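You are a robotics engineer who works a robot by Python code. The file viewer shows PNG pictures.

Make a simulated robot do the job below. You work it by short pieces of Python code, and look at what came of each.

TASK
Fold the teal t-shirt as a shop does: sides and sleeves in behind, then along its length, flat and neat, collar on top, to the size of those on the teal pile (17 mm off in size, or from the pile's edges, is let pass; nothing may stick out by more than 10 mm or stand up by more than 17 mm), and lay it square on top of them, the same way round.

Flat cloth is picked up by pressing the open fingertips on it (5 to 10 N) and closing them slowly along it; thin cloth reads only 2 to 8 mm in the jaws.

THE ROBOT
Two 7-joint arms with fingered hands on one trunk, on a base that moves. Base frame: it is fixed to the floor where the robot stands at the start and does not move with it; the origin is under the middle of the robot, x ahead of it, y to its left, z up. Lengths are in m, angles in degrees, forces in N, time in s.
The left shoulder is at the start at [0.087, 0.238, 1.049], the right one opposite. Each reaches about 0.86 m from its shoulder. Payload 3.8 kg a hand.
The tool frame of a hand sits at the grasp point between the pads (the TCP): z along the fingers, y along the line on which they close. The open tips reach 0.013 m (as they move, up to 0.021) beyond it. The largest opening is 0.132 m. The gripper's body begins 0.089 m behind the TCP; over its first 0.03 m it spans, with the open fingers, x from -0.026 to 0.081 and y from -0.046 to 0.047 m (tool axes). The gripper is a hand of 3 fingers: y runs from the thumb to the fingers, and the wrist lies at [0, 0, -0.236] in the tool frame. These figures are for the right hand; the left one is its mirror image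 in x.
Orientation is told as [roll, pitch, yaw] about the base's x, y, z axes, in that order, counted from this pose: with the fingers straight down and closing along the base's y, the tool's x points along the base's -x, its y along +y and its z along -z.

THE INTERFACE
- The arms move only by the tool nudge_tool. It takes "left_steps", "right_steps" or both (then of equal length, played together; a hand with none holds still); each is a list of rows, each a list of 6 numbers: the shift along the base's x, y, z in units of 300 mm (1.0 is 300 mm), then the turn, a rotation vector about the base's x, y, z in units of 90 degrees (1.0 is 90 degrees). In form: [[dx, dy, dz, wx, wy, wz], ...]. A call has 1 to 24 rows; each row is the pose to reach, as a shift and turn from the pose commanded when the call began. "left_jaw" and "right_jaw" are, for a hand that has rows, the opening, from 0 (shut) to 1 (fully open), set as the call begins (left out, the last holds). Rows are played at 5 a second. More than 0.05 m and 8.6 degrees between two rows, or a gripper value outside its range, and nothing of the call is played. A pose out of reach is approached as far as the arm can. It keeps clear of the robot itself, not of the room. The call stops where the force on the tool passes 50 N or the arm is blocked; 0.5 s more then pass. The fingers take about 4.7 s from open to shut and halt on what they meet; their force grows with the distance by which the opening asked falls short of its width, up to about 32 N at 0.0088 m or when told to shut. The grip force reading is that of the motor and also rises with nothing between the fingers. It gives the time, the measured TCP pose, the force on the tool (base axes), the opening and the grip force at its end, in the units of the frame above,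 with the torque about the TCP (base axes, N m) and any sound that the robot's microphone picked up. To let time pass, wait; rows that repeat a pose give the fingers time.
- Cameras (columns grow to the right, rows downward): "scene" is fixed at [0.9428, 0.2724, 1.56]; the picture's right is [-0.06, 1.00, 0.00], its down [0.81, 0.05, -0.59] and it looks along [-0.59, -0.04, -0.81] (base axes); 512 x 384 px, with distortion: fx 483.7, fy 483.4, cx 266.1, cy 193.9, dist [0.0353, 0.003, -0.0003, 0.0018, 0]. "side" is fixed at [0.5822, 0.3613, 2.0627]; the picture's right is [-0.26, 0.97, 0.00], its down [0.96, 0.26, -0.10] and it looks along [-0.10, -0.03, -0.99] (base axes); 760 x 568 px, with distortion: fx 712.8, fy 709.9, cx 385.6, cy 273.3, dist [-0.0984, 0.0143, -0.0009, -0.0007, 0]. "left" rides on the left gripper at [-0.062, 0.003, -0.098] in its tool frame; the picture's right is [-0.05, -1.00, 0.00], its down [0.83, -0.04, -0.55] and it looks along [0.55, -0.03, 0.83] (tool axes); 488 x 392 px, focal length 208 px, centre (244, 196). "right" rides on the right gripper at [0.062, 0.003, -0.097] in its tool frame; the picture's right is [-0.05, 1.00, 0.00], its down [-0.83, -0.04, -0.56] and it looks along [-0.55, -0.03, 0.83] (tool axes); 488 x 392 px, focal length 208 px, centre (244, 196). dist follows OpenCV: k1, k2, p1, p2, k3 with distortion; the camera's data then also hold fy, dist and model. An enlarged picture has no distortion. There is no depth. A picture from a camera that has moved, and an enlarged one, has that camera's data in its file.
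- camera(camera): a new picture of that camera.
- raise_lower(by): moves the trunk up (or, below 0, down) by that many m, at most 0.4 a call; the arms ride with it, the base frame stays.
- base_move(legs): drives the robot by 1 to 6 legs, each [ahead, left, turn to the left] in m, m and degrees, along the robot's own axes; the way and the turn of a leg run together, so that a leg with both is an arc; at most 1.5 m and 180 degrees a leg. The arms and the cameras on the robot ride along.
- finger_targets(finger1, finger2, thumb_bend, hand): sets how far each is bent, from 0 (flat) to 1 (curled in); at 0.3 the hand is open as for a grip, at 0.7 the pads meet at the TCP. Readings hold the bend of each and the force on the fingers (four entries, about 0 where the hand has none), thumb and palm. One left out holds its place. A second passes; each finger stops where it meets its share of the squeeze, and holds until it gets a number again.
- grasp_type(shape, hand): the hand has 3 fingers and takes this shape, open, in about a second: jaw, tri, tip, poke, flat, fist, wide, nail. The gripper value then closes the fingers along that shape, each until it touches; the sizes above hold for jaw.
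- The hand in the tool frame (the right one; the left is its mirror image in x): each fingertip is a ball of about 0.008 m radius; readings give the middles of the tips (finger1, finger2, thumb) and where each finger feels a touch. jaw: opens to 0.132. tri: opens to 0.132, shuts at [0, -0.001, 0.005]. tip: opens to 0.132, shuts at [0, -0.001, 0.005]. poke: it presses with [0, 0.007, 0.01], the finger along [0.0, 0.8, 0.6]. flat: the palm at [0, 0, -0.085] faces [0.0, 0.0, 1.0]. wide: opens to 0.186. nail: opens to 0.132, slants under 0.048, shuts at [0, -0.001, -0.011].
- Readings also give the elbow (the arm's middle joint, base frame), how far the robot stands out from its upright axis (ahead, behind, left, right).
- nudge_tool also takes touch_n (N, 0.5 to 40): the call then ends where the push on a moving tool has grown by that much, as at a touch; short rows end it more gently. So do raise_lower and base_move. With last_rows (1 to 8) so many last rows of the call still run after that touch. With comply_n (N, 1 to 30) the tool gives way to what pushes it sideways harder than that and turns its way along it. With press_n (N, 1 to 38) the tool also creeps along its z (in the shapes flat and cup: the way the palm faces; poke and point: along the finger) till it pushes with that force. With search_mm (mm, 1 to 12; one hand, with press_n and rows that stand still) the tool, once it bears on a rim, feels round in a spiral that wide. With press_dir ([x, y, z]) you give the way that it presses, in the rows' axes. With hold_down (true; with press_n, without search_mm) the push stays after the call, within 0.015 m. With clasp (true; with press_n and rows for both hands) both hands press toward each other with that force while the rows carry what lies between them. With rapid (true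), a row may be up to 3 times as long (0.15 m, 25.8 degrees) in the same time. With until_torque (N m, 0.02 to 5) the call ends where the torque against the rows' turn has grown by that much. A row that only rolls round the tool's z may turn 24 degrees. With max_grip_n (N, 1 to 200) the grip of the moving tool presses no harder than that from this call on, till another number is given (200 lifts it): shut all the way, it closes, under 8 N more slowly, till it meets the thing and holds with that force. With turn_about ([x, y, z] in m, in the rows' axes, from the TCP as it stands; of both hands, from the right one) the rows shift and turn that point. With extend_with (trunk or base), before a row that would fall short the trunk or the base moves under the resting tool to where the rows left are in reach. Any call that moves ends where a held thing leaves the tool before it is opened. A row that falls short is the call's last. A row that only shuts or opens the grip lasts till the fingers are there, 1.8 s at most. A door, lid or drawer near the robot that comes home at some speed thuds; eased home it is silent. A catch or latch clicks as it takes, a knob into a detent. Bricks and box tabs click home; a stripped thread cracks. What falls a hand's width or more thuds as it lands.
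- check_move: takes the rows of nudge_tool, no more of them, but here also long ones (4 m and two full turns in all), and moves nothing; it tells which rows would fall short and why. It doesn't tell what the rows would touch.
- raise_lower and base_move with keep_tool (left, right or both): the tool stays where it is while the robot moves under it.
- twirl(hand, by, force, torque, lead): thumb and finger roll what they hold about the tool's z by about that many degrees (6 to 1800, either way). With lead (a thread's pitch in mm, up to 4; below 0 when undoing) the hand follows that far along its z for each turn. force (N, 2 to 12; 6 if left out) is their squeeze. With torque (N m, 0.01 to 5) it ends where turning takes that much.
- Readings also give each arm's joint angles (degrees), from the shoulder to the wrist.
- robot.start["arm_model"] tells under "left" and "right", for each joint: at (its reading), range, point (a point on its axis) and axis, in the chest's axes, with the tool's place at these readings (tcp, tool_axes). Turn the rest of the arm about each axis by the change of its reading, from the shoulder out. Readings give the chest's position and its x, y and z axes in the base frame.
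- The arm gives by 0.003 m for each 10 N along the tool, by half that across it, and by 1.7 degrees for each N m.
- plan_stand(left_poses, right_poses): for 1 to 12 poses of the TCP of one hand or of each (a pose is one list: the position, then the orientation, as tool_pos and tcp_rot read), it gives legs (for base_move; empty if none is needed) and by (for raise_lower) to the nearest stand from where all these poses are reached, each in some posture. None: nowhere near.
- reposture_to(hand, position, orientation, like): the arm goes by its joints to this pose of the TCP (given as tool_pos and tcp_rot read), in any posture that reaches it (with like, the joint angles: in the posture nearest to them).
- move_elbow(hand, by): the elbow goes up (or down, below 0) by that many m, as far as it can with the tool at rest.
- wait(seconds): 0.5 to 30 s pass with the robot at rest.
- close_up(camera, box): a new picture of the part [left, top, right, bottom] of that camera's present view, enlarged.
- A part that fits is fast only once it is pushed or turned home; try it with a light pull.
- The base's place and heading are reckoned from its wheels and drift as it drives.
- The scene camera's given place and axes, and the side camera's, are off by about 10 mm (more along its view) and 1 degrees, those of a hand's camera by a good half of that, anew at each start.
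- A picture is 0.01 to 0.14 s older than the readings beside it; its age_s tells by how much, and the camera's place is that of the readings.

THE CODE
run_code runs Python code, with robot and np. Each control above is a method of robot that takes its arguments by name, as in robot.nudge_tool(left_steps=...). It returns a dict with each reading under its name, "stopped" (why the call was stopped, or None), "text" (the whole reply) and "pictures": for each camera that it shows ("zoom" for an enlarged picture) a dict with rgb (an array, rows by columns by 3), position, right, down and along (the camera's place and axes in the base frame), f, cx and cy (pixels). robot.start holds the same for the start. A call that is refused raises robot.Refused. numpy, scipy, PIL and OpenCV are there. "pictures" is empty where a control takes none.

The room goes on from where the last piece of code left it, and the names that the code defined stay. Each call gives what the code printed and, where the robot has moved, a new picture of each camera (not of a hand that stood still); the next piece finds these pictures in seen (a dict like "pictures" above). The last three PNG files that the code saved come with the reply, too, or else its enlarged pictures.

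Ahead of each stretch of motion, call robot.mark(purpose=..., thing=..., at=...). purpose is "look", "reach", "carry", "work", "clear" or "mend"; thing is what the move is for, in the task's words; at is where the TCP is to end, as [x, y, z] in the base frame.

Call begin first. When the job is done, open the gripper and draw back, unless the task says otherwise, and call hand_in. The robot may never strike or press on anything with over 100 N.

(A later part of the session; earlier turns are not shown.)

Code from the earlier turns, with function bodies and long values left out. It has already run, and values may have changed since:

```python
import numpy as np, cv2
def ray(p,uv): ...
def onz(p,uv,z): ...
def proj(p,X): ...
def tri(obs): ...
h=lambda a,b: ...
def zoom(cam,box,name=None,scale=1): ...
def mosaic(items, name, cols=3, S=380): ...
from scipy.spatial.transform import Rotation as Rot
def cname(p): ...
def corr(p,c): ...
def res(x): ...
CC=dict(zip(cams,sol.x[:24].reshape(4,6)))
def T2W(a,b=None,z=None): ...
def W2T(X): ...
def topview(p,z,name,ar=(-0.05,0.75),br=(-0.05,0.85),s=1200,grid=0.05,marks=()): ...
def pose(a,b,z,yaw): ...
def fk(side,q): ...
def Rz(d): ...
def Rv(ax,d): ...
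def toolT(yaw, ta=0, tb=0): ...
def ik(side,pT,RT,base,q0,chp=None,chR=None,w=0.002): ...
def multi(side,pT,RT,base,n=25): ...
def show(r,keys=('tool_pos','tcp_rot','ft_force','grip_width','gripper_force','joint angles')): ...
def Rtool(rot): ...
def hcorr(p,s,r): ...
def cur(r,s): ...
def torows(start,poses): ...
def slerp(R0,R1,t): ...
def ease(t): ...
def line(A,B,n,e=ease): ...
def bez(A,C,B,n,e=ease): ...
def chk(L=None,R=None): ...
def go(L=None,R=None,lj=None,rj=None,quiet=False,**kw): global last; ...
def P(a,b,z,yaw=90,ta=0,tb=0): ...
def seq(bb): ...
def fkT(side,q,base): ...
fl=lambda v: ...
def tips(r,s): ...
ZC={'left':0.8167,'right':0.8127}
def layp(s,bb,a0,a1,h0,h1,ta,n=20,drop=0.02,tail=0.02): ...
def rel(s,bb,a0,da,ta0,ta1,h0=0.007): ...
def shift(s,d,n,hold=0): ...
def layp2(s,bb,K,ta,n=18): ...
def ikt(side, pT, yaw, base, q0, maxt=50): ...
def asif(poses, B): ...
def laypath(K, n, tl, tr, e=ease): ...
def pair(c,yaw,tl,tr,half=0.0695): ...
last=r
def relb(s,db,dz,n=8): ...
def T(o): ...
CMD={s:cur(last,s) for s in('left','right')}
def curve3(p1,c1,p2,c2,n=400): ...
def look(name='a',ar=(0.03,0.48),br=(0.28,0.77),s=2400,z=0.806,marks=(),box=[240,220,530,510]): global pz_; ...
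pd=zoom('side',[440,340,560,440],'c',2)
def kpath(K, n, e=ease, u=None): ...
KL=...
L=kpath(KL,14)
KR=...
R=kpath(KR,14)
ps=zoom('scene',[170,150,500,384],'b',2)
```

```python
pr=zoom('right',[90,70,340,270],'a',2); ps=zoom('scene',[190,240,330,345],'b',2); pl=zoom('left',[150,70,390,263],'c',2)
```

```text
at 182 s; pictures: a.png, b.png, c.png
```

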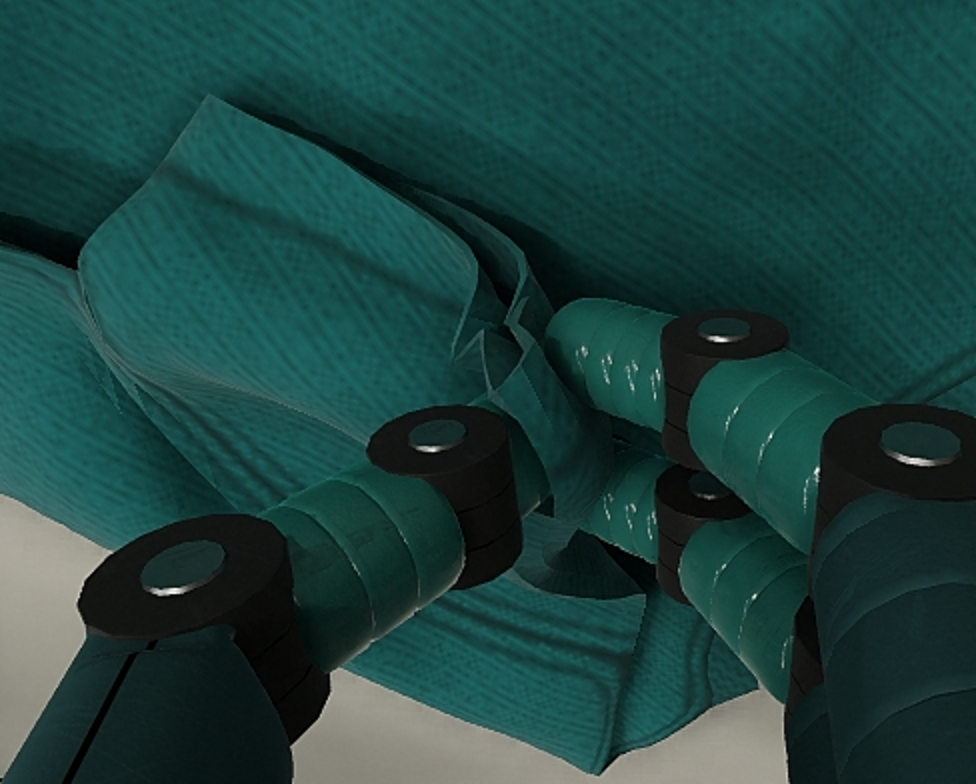

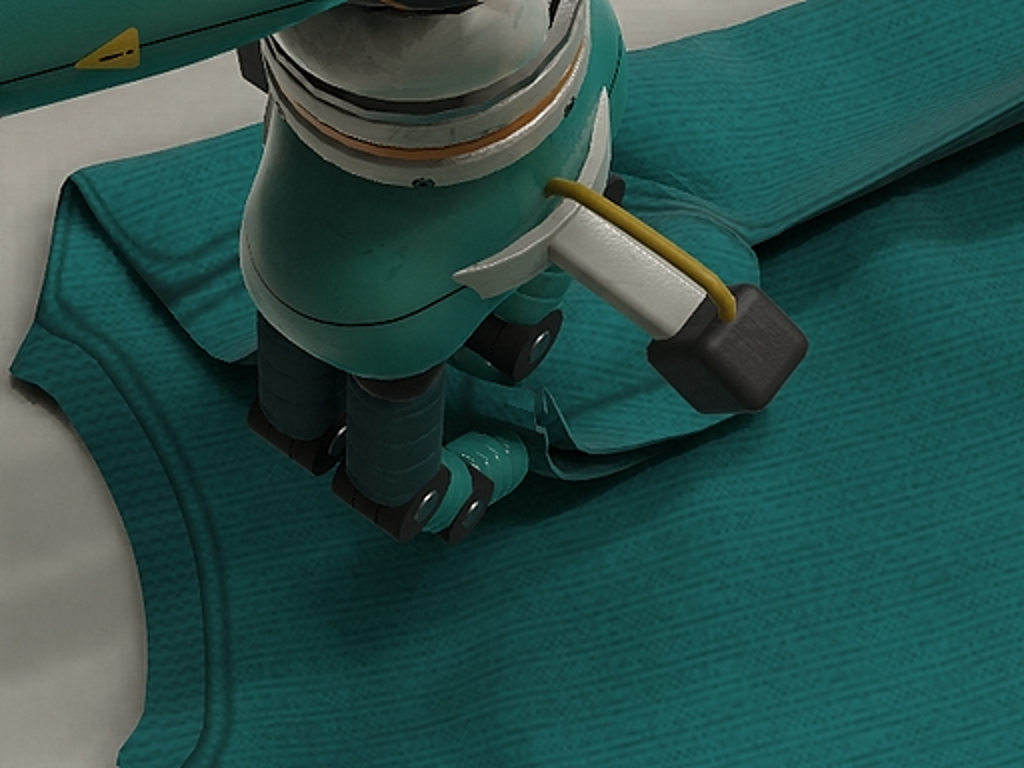

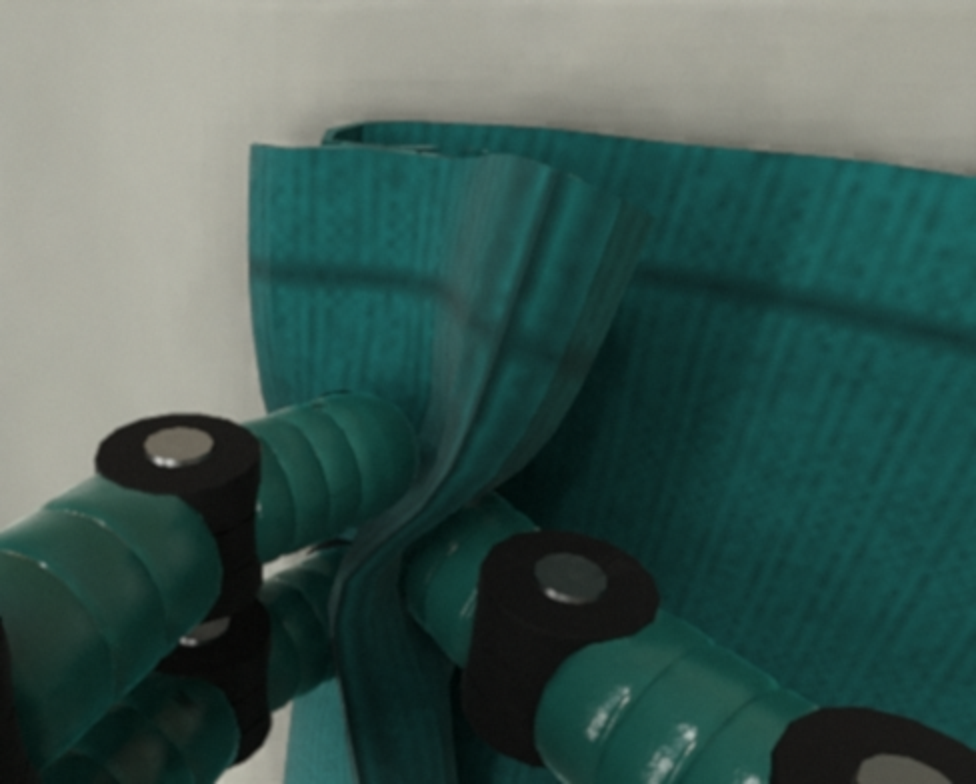

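```python
BL=P(0.171,0.70,0.832,90,-24); BR=P(0.234,0.412,0.827,-147,0,0)
robot.mark(purpose='work',thing='near side and sleeve of the teal t-shirt',at=fl(T2W(BR[0])))
go(line(CMD['left'],BL,6),line(CMD['right'],BR,6))
look('a'); pr=zoom('right',[70,50,360,280],'b',2); ps=zoom('scene',[170,190,450,384],'c',2)
```

```text
t 184.2 stopped: None
  left T [0.1708 0.7002 0.8312] tcp_rot=[24.3, 0.0, 113.1] ft_force=[-0.5, -2.2, 0.6] grip_width=0.0 gripper_force=13.8 joint angles=[105.8, 76.7, -76.7, 117.0, -65.5, 92.5, 63.5]
  right T [0.2341 0.4122 0.8268] tcp_rot=[0.0, 0.0, -123.9] ft_force=[1.2, 0.1, -0.7] grip_width=0.0 gripper_force=19.7 joint angles=[116.1, 55.3, -79.9, 116.7, 93.9, -83.5, 143.8]
at 186 s; pictures: scene, right, left, side, a.png, b.png, c.png
```

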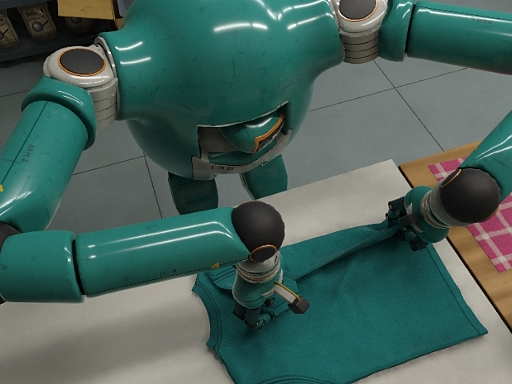

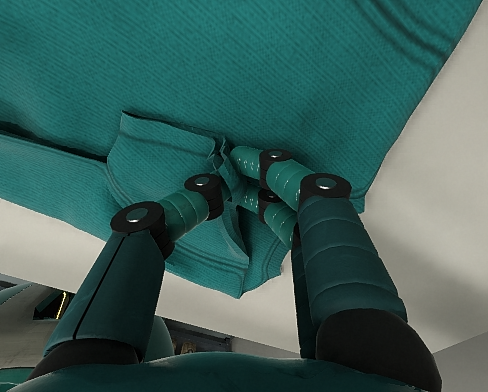

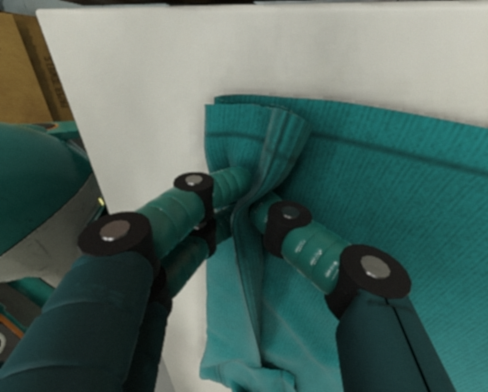

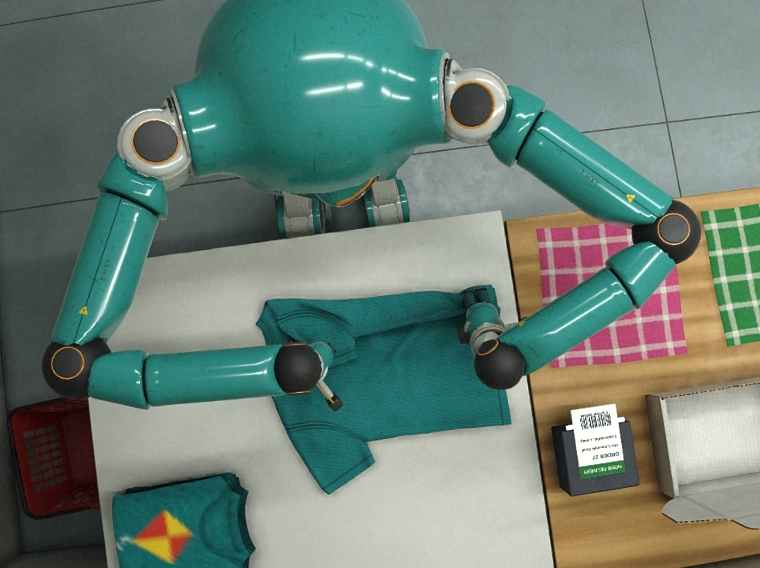

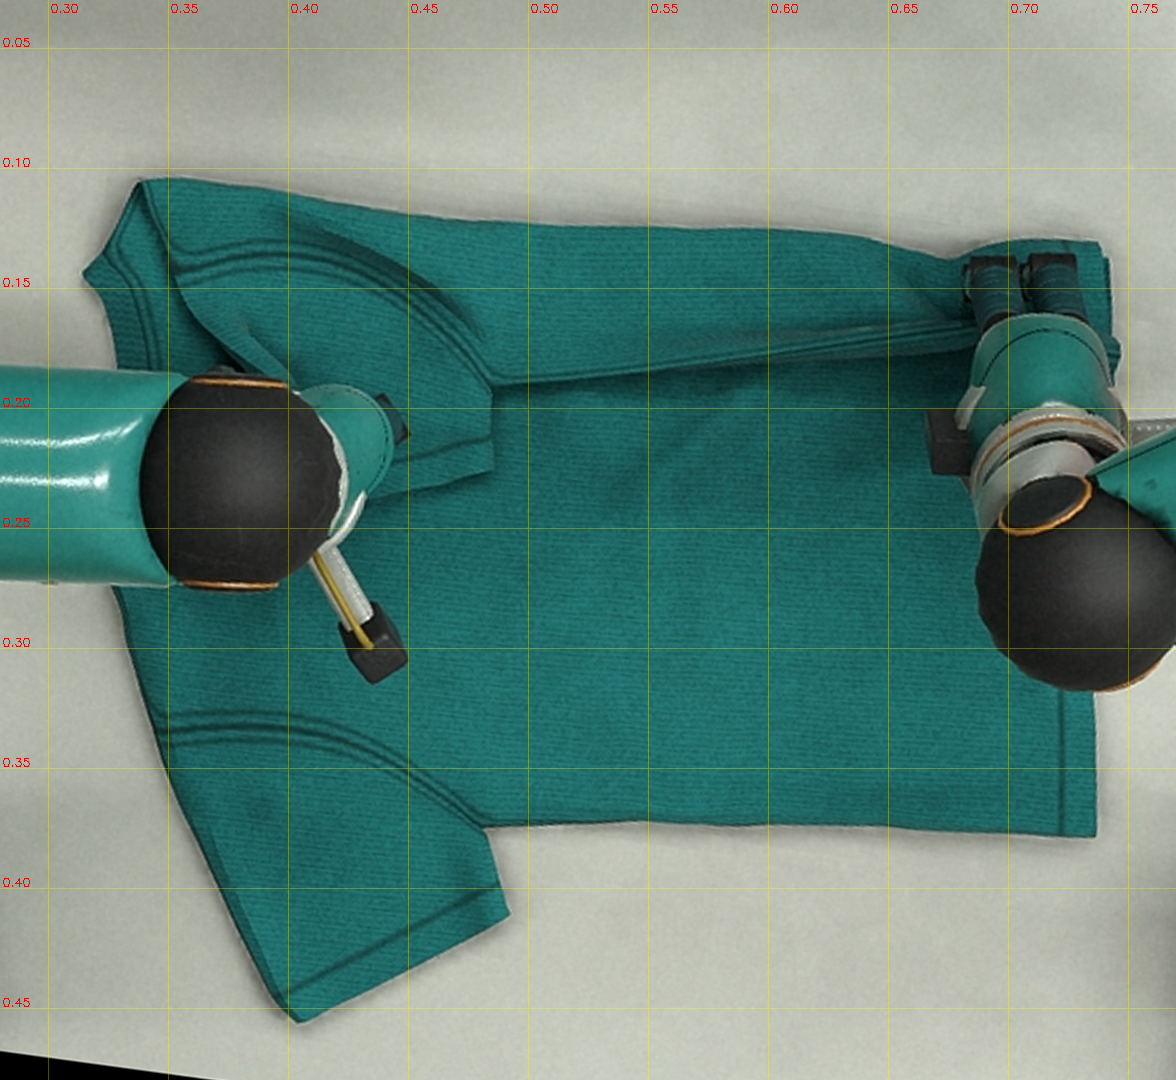

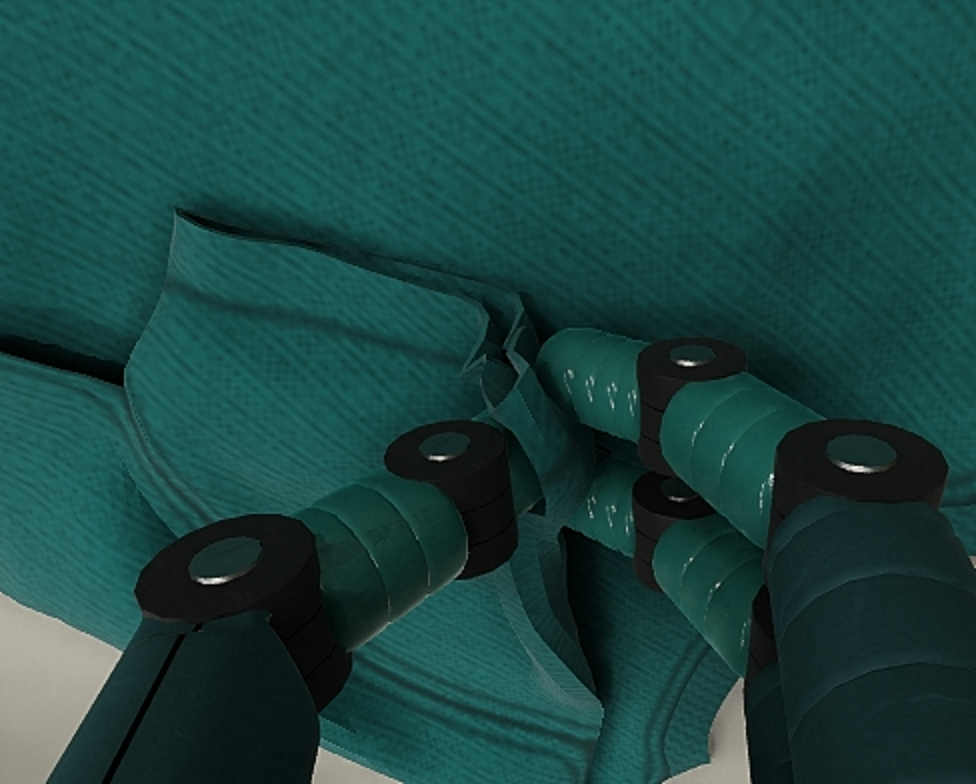

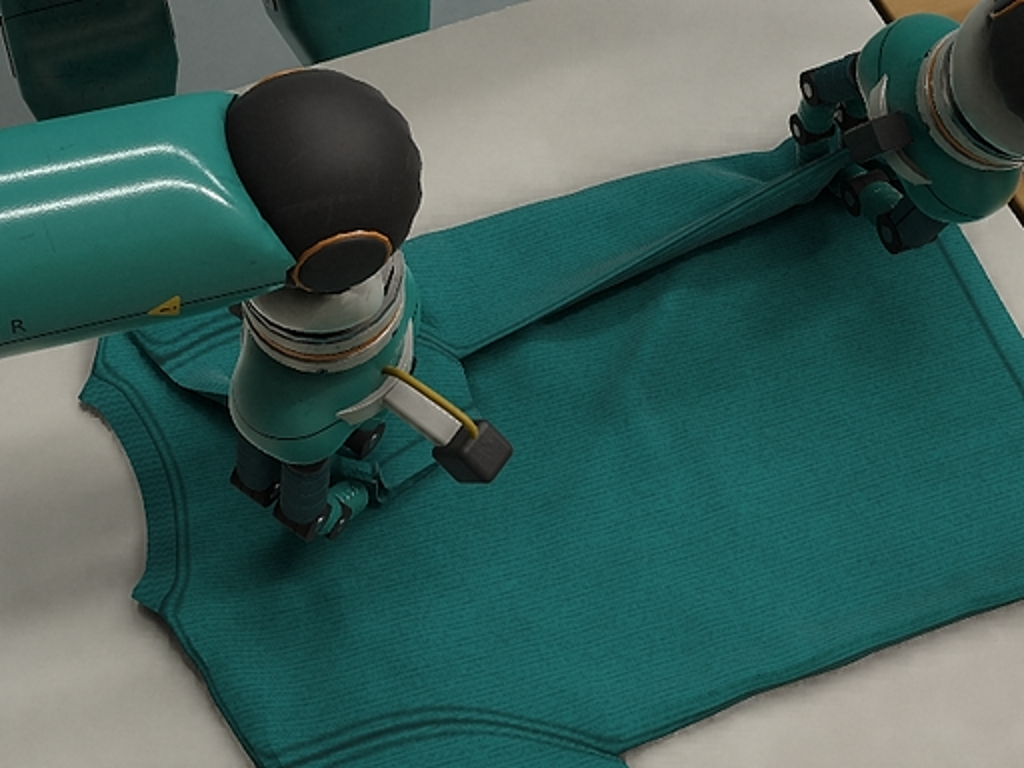

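```python
lin=lambda t:t
u=np.array([0.545,-0.839,0])
L1=P(0.187,0.70,0.832,90,-14); L2=P(0.218,0.70,0.834,90,-4)
R1=(CMD['right'][0]+0.016*u+[0,0,0.001],CMD['right'][1]); R2=(CMD['right'][0]+0.046*u+[0,0,0.004],CMD['right'][1])
robot.mark(purpose='clear',thing='near side and sleeve of the teal t-shirt',at=fl(T2W(R2[0])))
L=[CMD['left']]+line(CMD['left'],L1,6,lin)+line(L1,L2,5,lin); R=[CMD['right']]+line(CMD['right'],R1,6,lin)+line(R1,R2,5,lin)
L3=P(0.355,0.708,0.875,90,0); R3=P(0.40,0.415,0.875,-62,0,0)
L+=bez(L2,[0.25,0.70,0.885],L3,12); R+=bez(R2,[0.28,0.37,0.89],R3,12)
print(chk(L,R)); print(max(np.degrees(Rot.from_matrix(R[i][1].T@R[i+1][1]).magnitude()) for i in range(len(R)-1)))
```

```text
every row is in reach
left fingertips at the last pose, as now bent (base frame): [[0.637, 0.57, 0.87], [0.647, 0.548, 0.869], [0.653, 0.563, 0.87]]
right fingertips at the last pose, as now bent (base frame): [[0.796, 0.321, 0.869], [0.814, 0.305, 0.869], [0.799, 0.306, 0.87]]
8.804976851851864
at 186 s; pictures: scene, side
```

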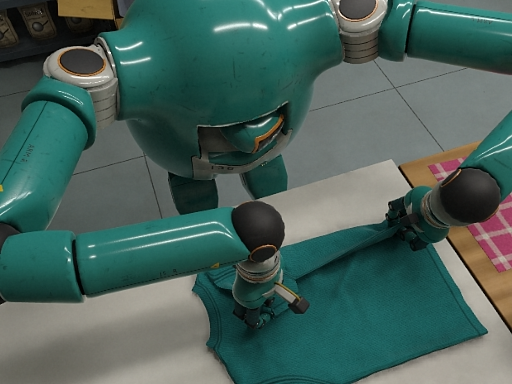

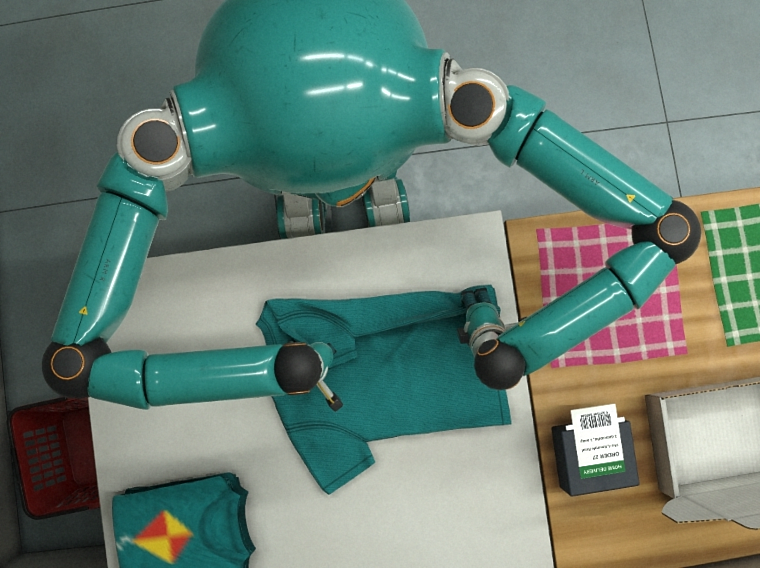

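```python
L=[CMD['left']]+line(CMD['left'],L1,6,lin)+line(L1,L2,5,lin); R=[CMD['right']]+line(CMD['right'],R1,6,lin)+line(R1,R2,5,lin)
go(L,R,lj=0.30,rj=0.30,quiet=True)
L3=P(0.360,0.708,0.855,90,0); R3=P(0.428,0.424,0.855,-62.5,0,0)
robot.mark(purpose='reach',thing='far sleeve and far hem corner of the teal t-shirt',at=fl(T2W(R3[0])))
L=bez(CMD['left'],[0.26,0.70,0.90],L3,15); R=bez(CMD['right'],[0.30,0.37,0.90],R3,15)
go(L,R)
look('a'); ps=zoom('scene',[170,150,500,384],'b',2)
```

```text
t 195.6 stopped: None
  left T [0.3599 0.7088 0.8544] tcp_rot=[0.4, 0.0, 113.1] ft_force=[-0.4, -1.7, -1.2] grip_width=0.0395 gripper_force=0.1 joint angles=[110.6, 68.7, -74.6, 93.4, -83.5, 88.9, 50.0]
  right T [0.4274 0.4244 0.8553] tcp_rot=[-0.1, 0.0, -39.7] ft_force=[1.0, -0.3, -0.2] grip_width=0.0418 gripper_force=0.0 joint angles=[118.1, 37.5, -75.8, 61.9, 93.6, -91.4, 23.0]
at 196 s; pictures: scene, right, left, side, a.png, b.png
```

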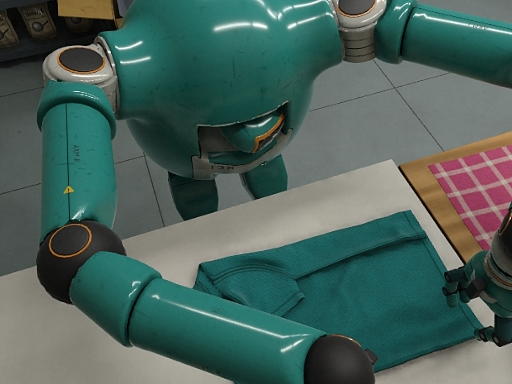

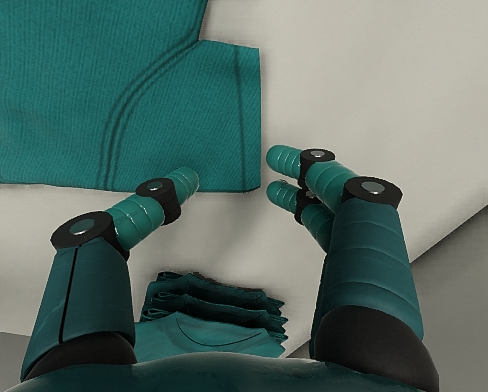

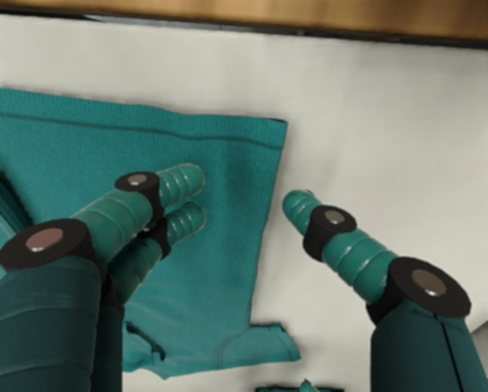

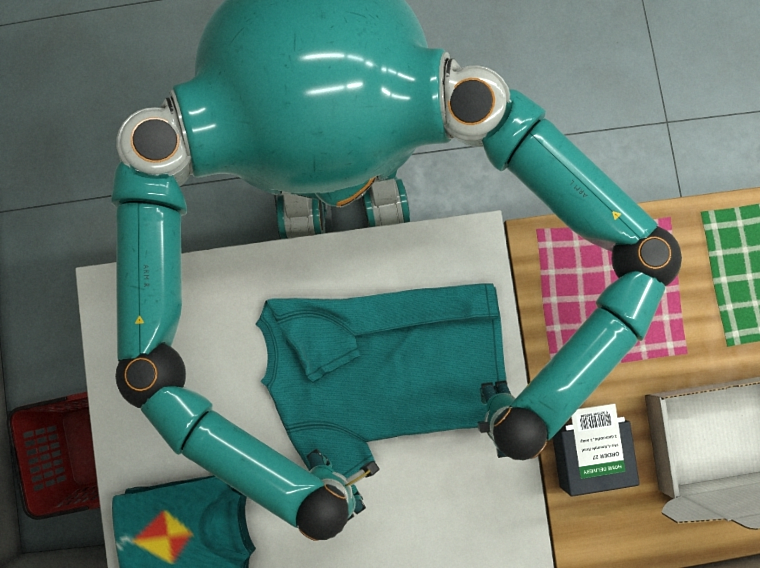

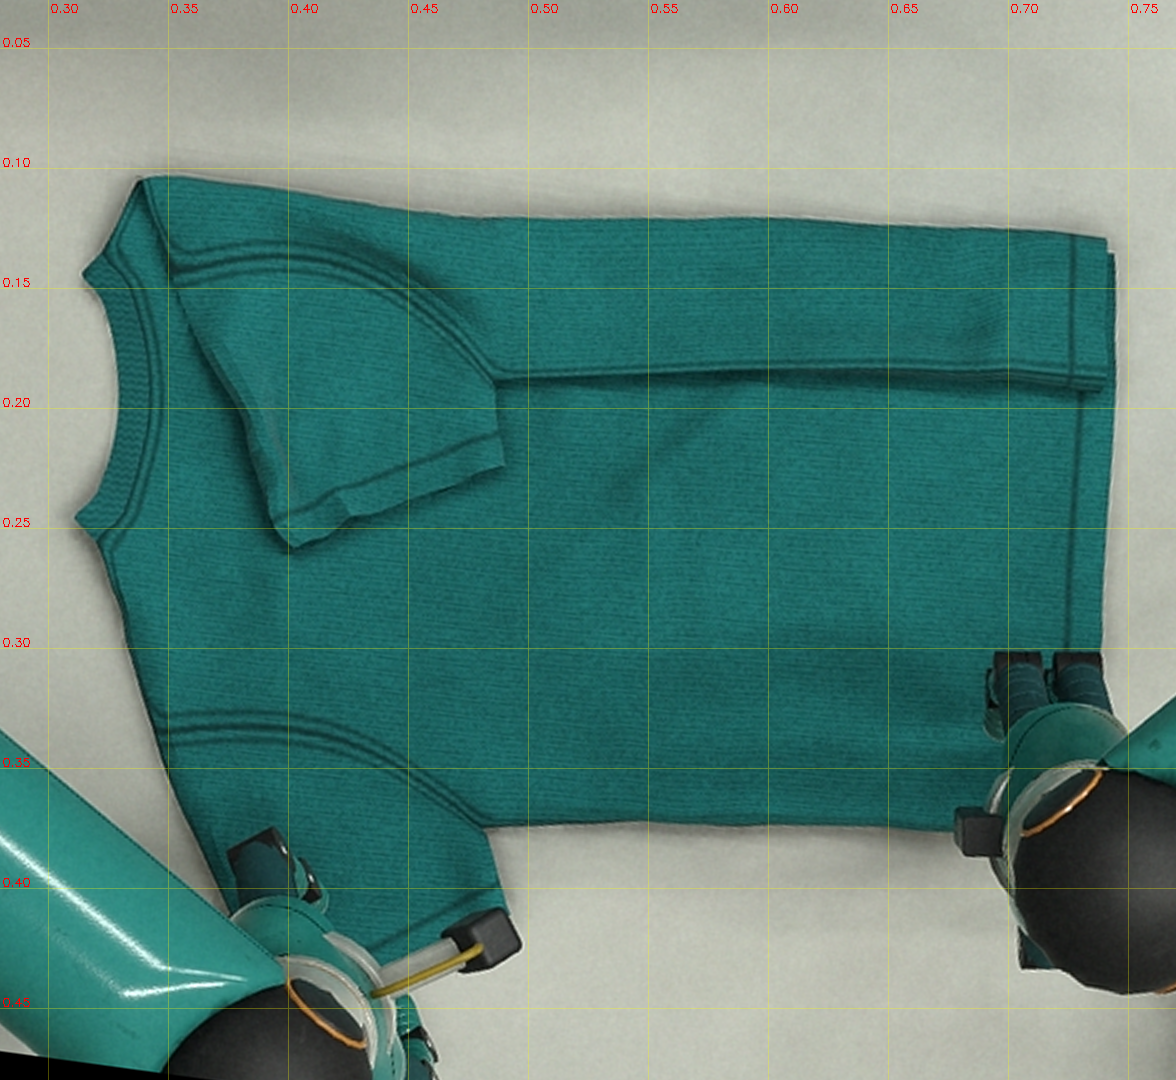

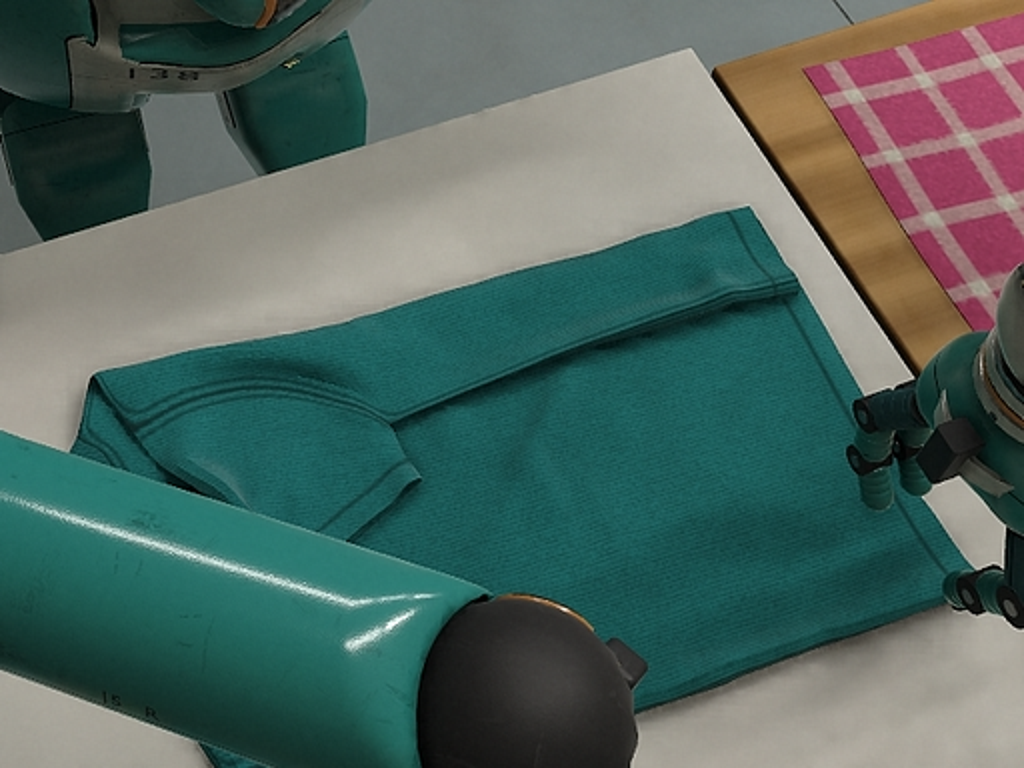

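```python
pr=hcorr(seen['right'],'right',last); pl=hcorr(seen['left'],'left',last)
print('sleeve tip, underarm, armpit',W2T(onz(pr,[(260,189),(260,48),(200,40)],0.804)))
print('hem corner, edge',W2T(onz(pl,[(288,121),(275,185),(263,235),(140,103)],0.812)))
print(W2T(tips(last,'right')),W2T(tips(last,'left')))
pl=zoom('left',[190,80,340,200],'a',2); ps=zoom('scene',[420,290,512,360],'b',2)
```

```text
sleeve tip, underarm, armpit [[0.4622 0.4012 0.804 ]
 [0.415  0.4948 0.804 ]
 [0.3792 0.4831 0.804 ]]
hem corner, edge [[0.3846 0.7397 0.812 ]
 [0.3832 0.6962 0.812 ]
 [0.3802 0.648  0.812 ]
 [0.3    0.7441 0.812 ]]
[[0.4462 0.4481 0.8502]
 [0.4573 0.4261 0.8496]
 [0.4015 0.4106 0.8513]] [[0.3315 0.7212 0.8497]
 [0.332  0.6962 0.85  ]
 [0.389  0.7091 0.8504]]
at 196 s; pictures: a.png, b.png
```

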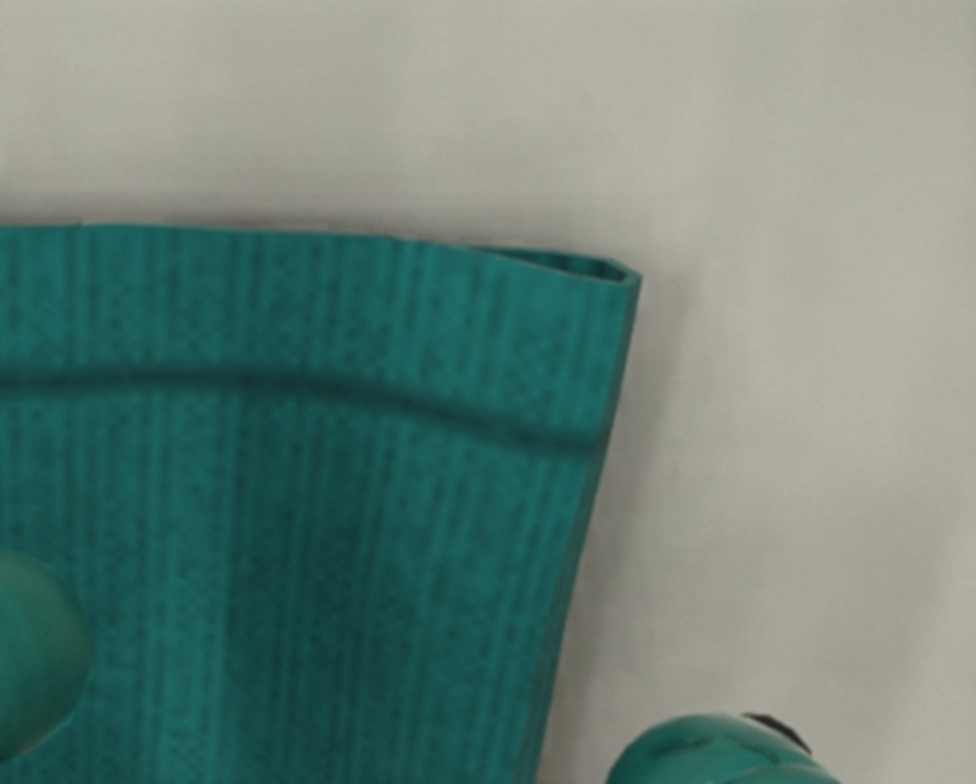

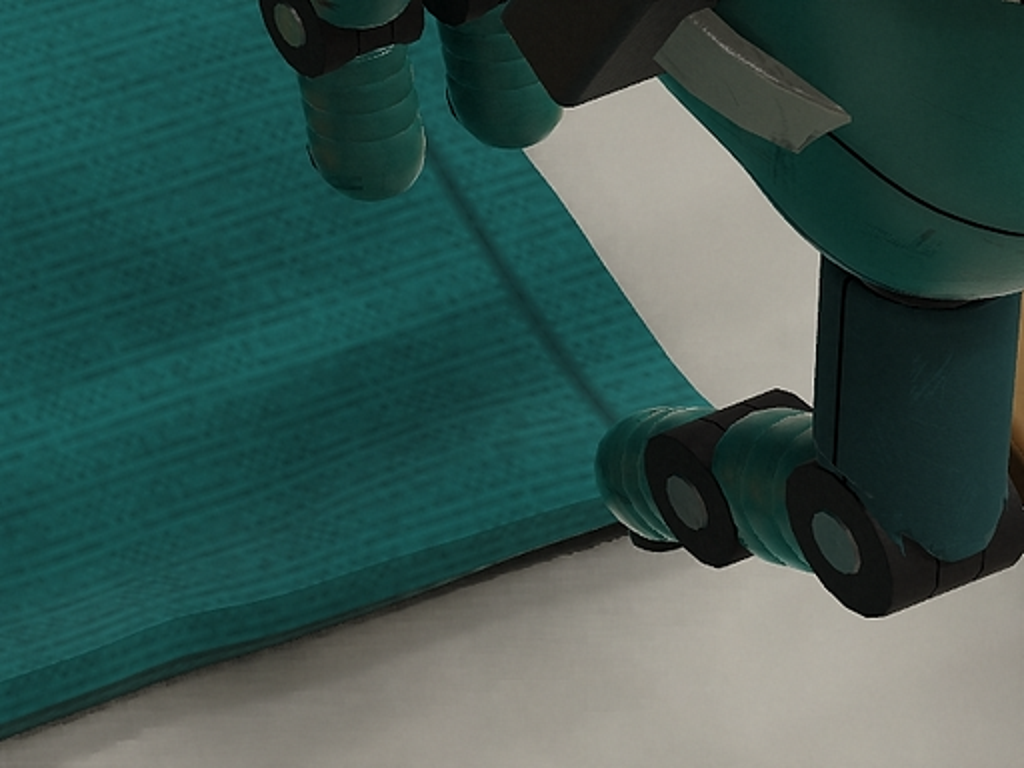

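```python
n_=np.array([0.893,0.450,0])
BL=P(0.364,0.710,ZC['left']+0.006,90); BR=P(0.425,0.424,ZC['right']+0.006,-63)
robot.mark(purpose='reach',thing='far sleeve and far hem corner of the teal t-shirt',at=fl(T2W(BR[0])))
go(line(CMD['left'],BL,4),line(CMD['right'],BR,4),quiet=True)
go([BL]*5,[BR]*5,press_n=7)
L=shift('left',[-0.0195,0,0],7,3); R=shift('right',-0.0205*n_,7,3)
go(L,R,lj=0,rj=0,press_n=7)
pl=zoom('left',[130,70,380,270],'a',2); pr=zoom('right',[120,70,370,270],'b',2); ps=zoom('scene',[400,270,512,360],'c',2)
```

```text
t 198.3 stopped: None
  left T [0.3635 0.7104 0.8162] tcp_rot=[0.6, 0.0, 113.2] ft_force=[-1.1, -0.9, 8.0] grip_width=0.0395 gripper_force=0.0 joint angles=[107.1, 67.2, -75.7, 92.1, -86.0, 85.4, 49.3]
  right T [0.4245 0.4243 0.8089] tcp_rot=[-0.1, -0.2, -40.1] ft_force=[0.0, -0.6, 7.1] grip_width=0.0342 gripper_force=2.1 joint angles=[114.8, 37.0, -78.6, 63.2, 92.4, -86.6, 24.3]
t 200.8 stopped: None
  left T [0.3444 0.7094 0.817 ] tcp_rot=[0.0, 0.2, 113.2] ft_force=[-0.9, -2.0, 4.9] grip_width=0.0 gripper_force=13.8 joint angles=[106.5, 69.8, -75.2, 98.1, -86.4, 84.6, 52.7]
  right T [0.4081 0.4163 0.8079] tcp_rot=[0.5, -0.2, -40.1] ft_force=[1.5, 1.7, 8.9] grip_width=0.0099 gripper_force=20.3 joint angles=[113.8, 41.0, -78.1, 71.4, 91.7, -85.9, 28.3]
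at 201 s; pictures: scene, right, left, side, a.png, b.png, c.png
```

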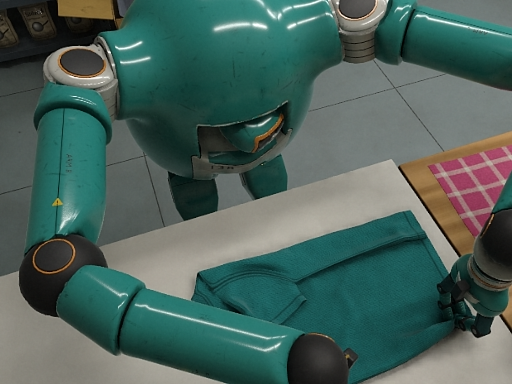

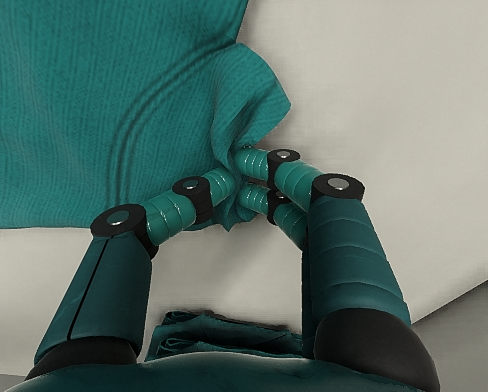

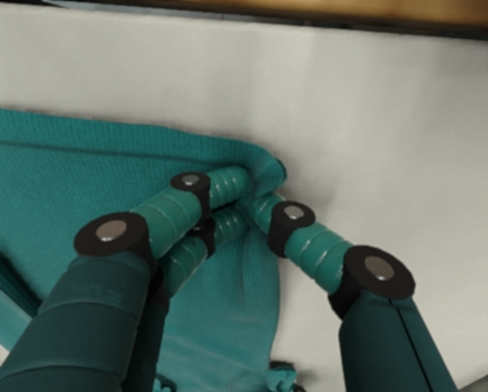

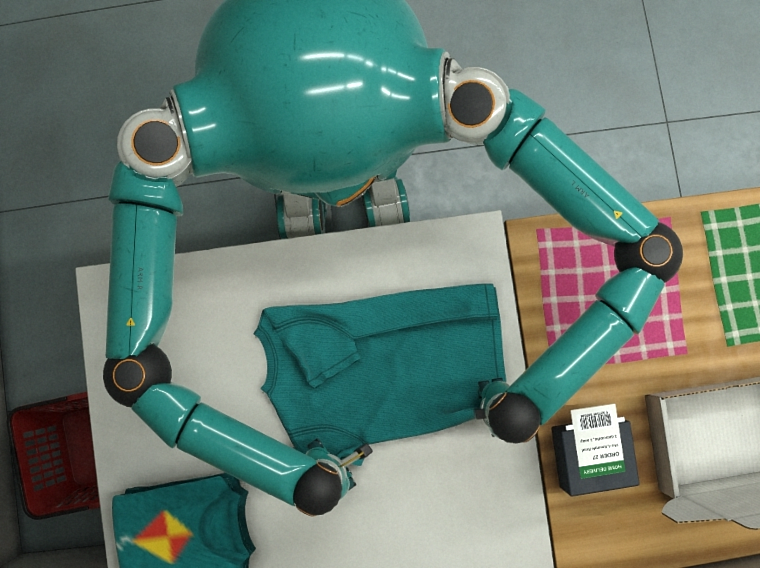

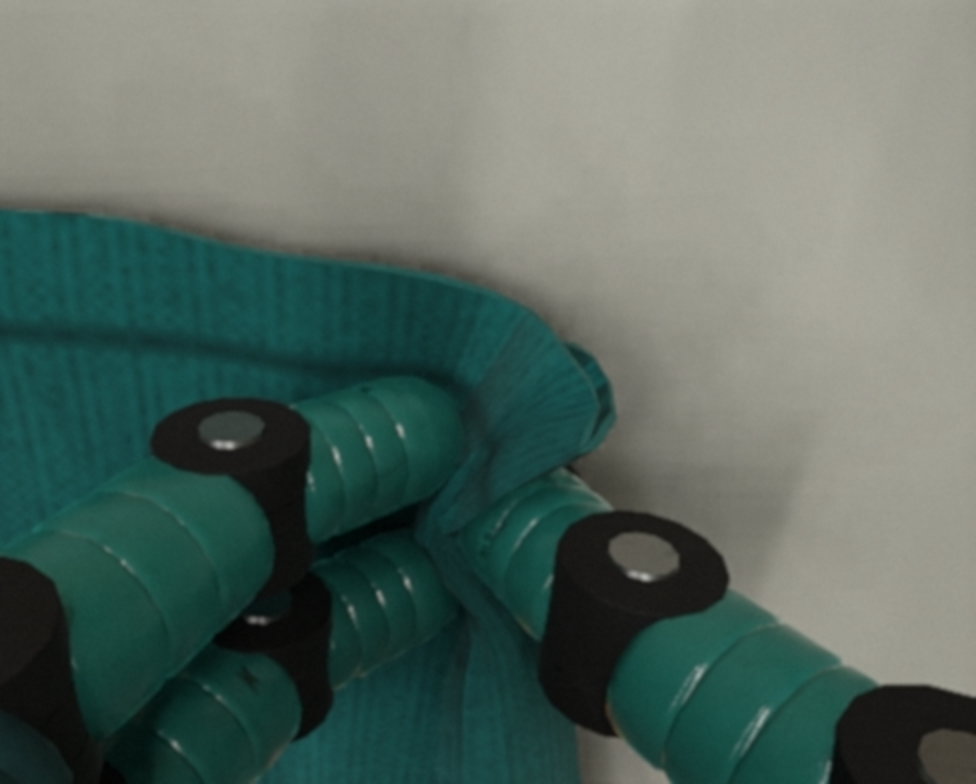

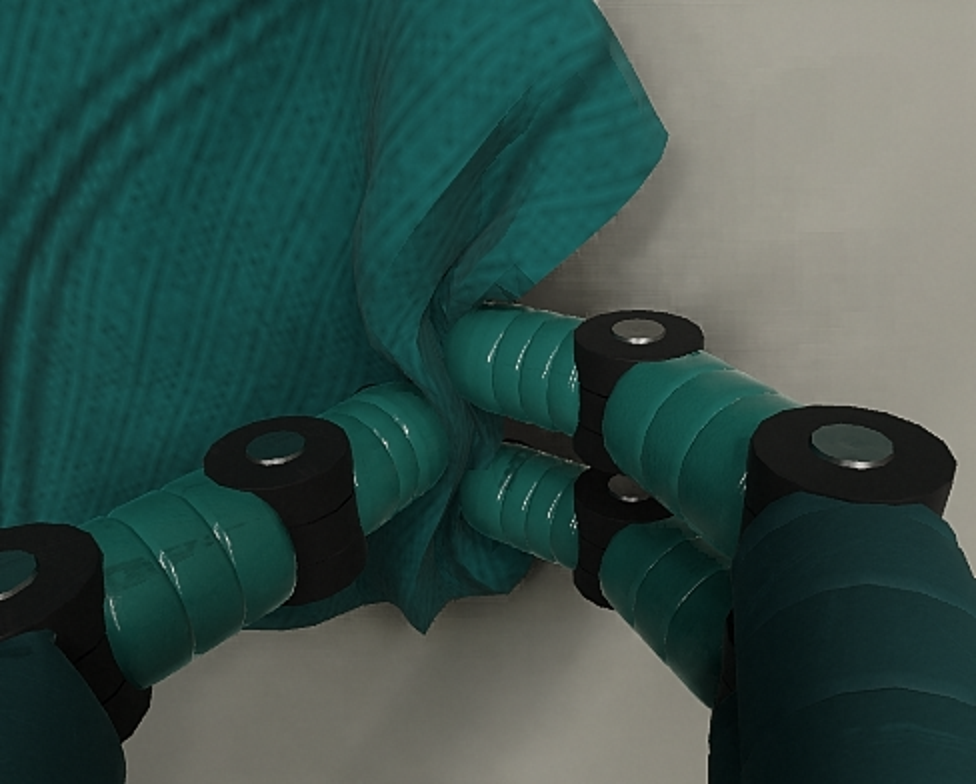

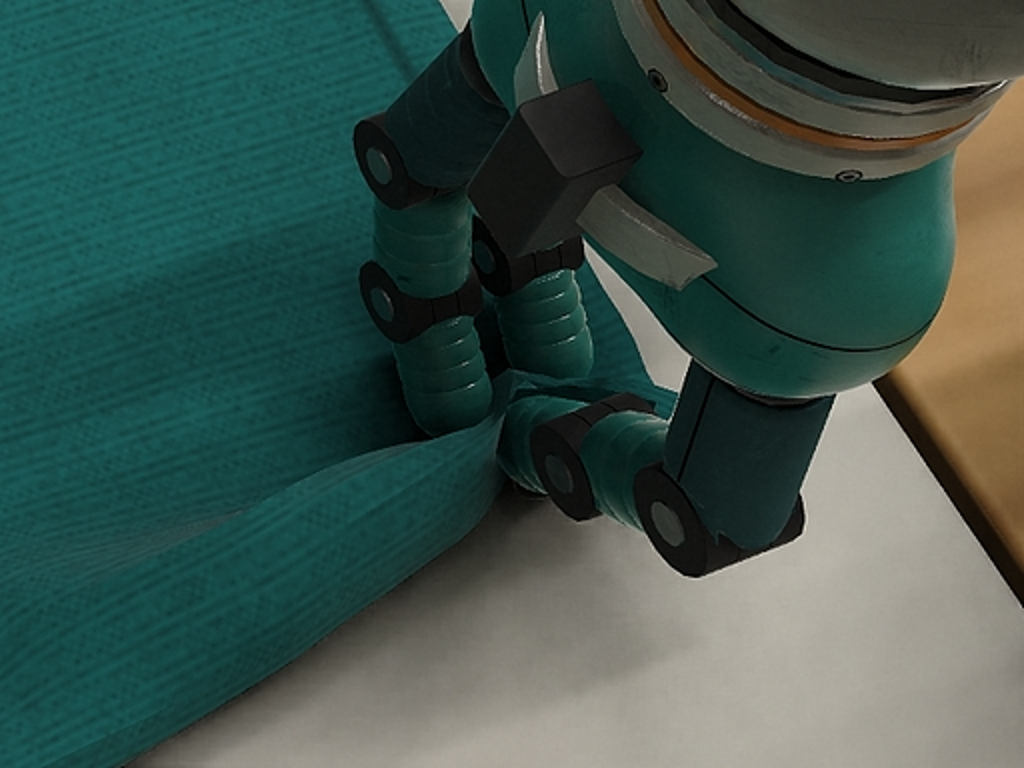

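```python
KL=[CMD['left'],P(0.350,0.710,0.827,90,0,0),P(0.39,0.710,0.830,90,5,3),P(0.446,0.710,0.830,90,12,6)]
KR=[CMD['right'],P(0.414,0.416,0.820,-63,0,0),P(0.46,0.414,0.824,-66,12,0),P(0.523,0.412,0.826,-68,25,3)]
L=kpath(KL,14,u=[0,0.2,0.55,1]); R=kpath(KR,14,u=[0,0.2,0.55,1])
t=chk(L,R); print(t)
if 'every row' in t:
    robot.mark(purpose='work',thing='teal t-shirt',at=fl(T2W(KR[-1][0])))
    go(L,R)
    look('a',ar=(0.13,0.58),box=[250,280,540,568]); pr=zoom('right',[120,70,370,270],'b',2)
```

```text
every row is in reach
left fingertips at the last pose, as now bent (base frame): [[0.719, 0.608, 0.821], [0.731, 0.587, 0.819], [0.738, 0.603, 0.823]]
right fingertips at the last pose, as now bent (base frame): [[0.914, 0.367, 0.82], [0.931, 0.35, 0.822], [0.911, 0.346, 0.817]]
t 204.4 stopped: None
  left T [0.446  0.7104 0.8261] tcp_rot=[-11.9, -6.1, 114.1] ft_force=[0.0, -2.5, -1.7] grip_width=0.0 gripper_force=13.8 joint angles=[110.0, 60.3, -77.0, 82.8, -99.1, 82.6, 48.8]
  right T [0.5213 0.4108 0.8207] tcp_rot=[23.7, -6.7, -45.8] ft_force=[1.1, 0.5, -0.2] grip_width=0.0072 gripper_force=19.9 joint angles=[113.7, 41.0, -79.6, 67.0, 74.6, -67.9, 32.4]
at 204 s; pictures: scene, right, left, side, a.png, b.png
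```

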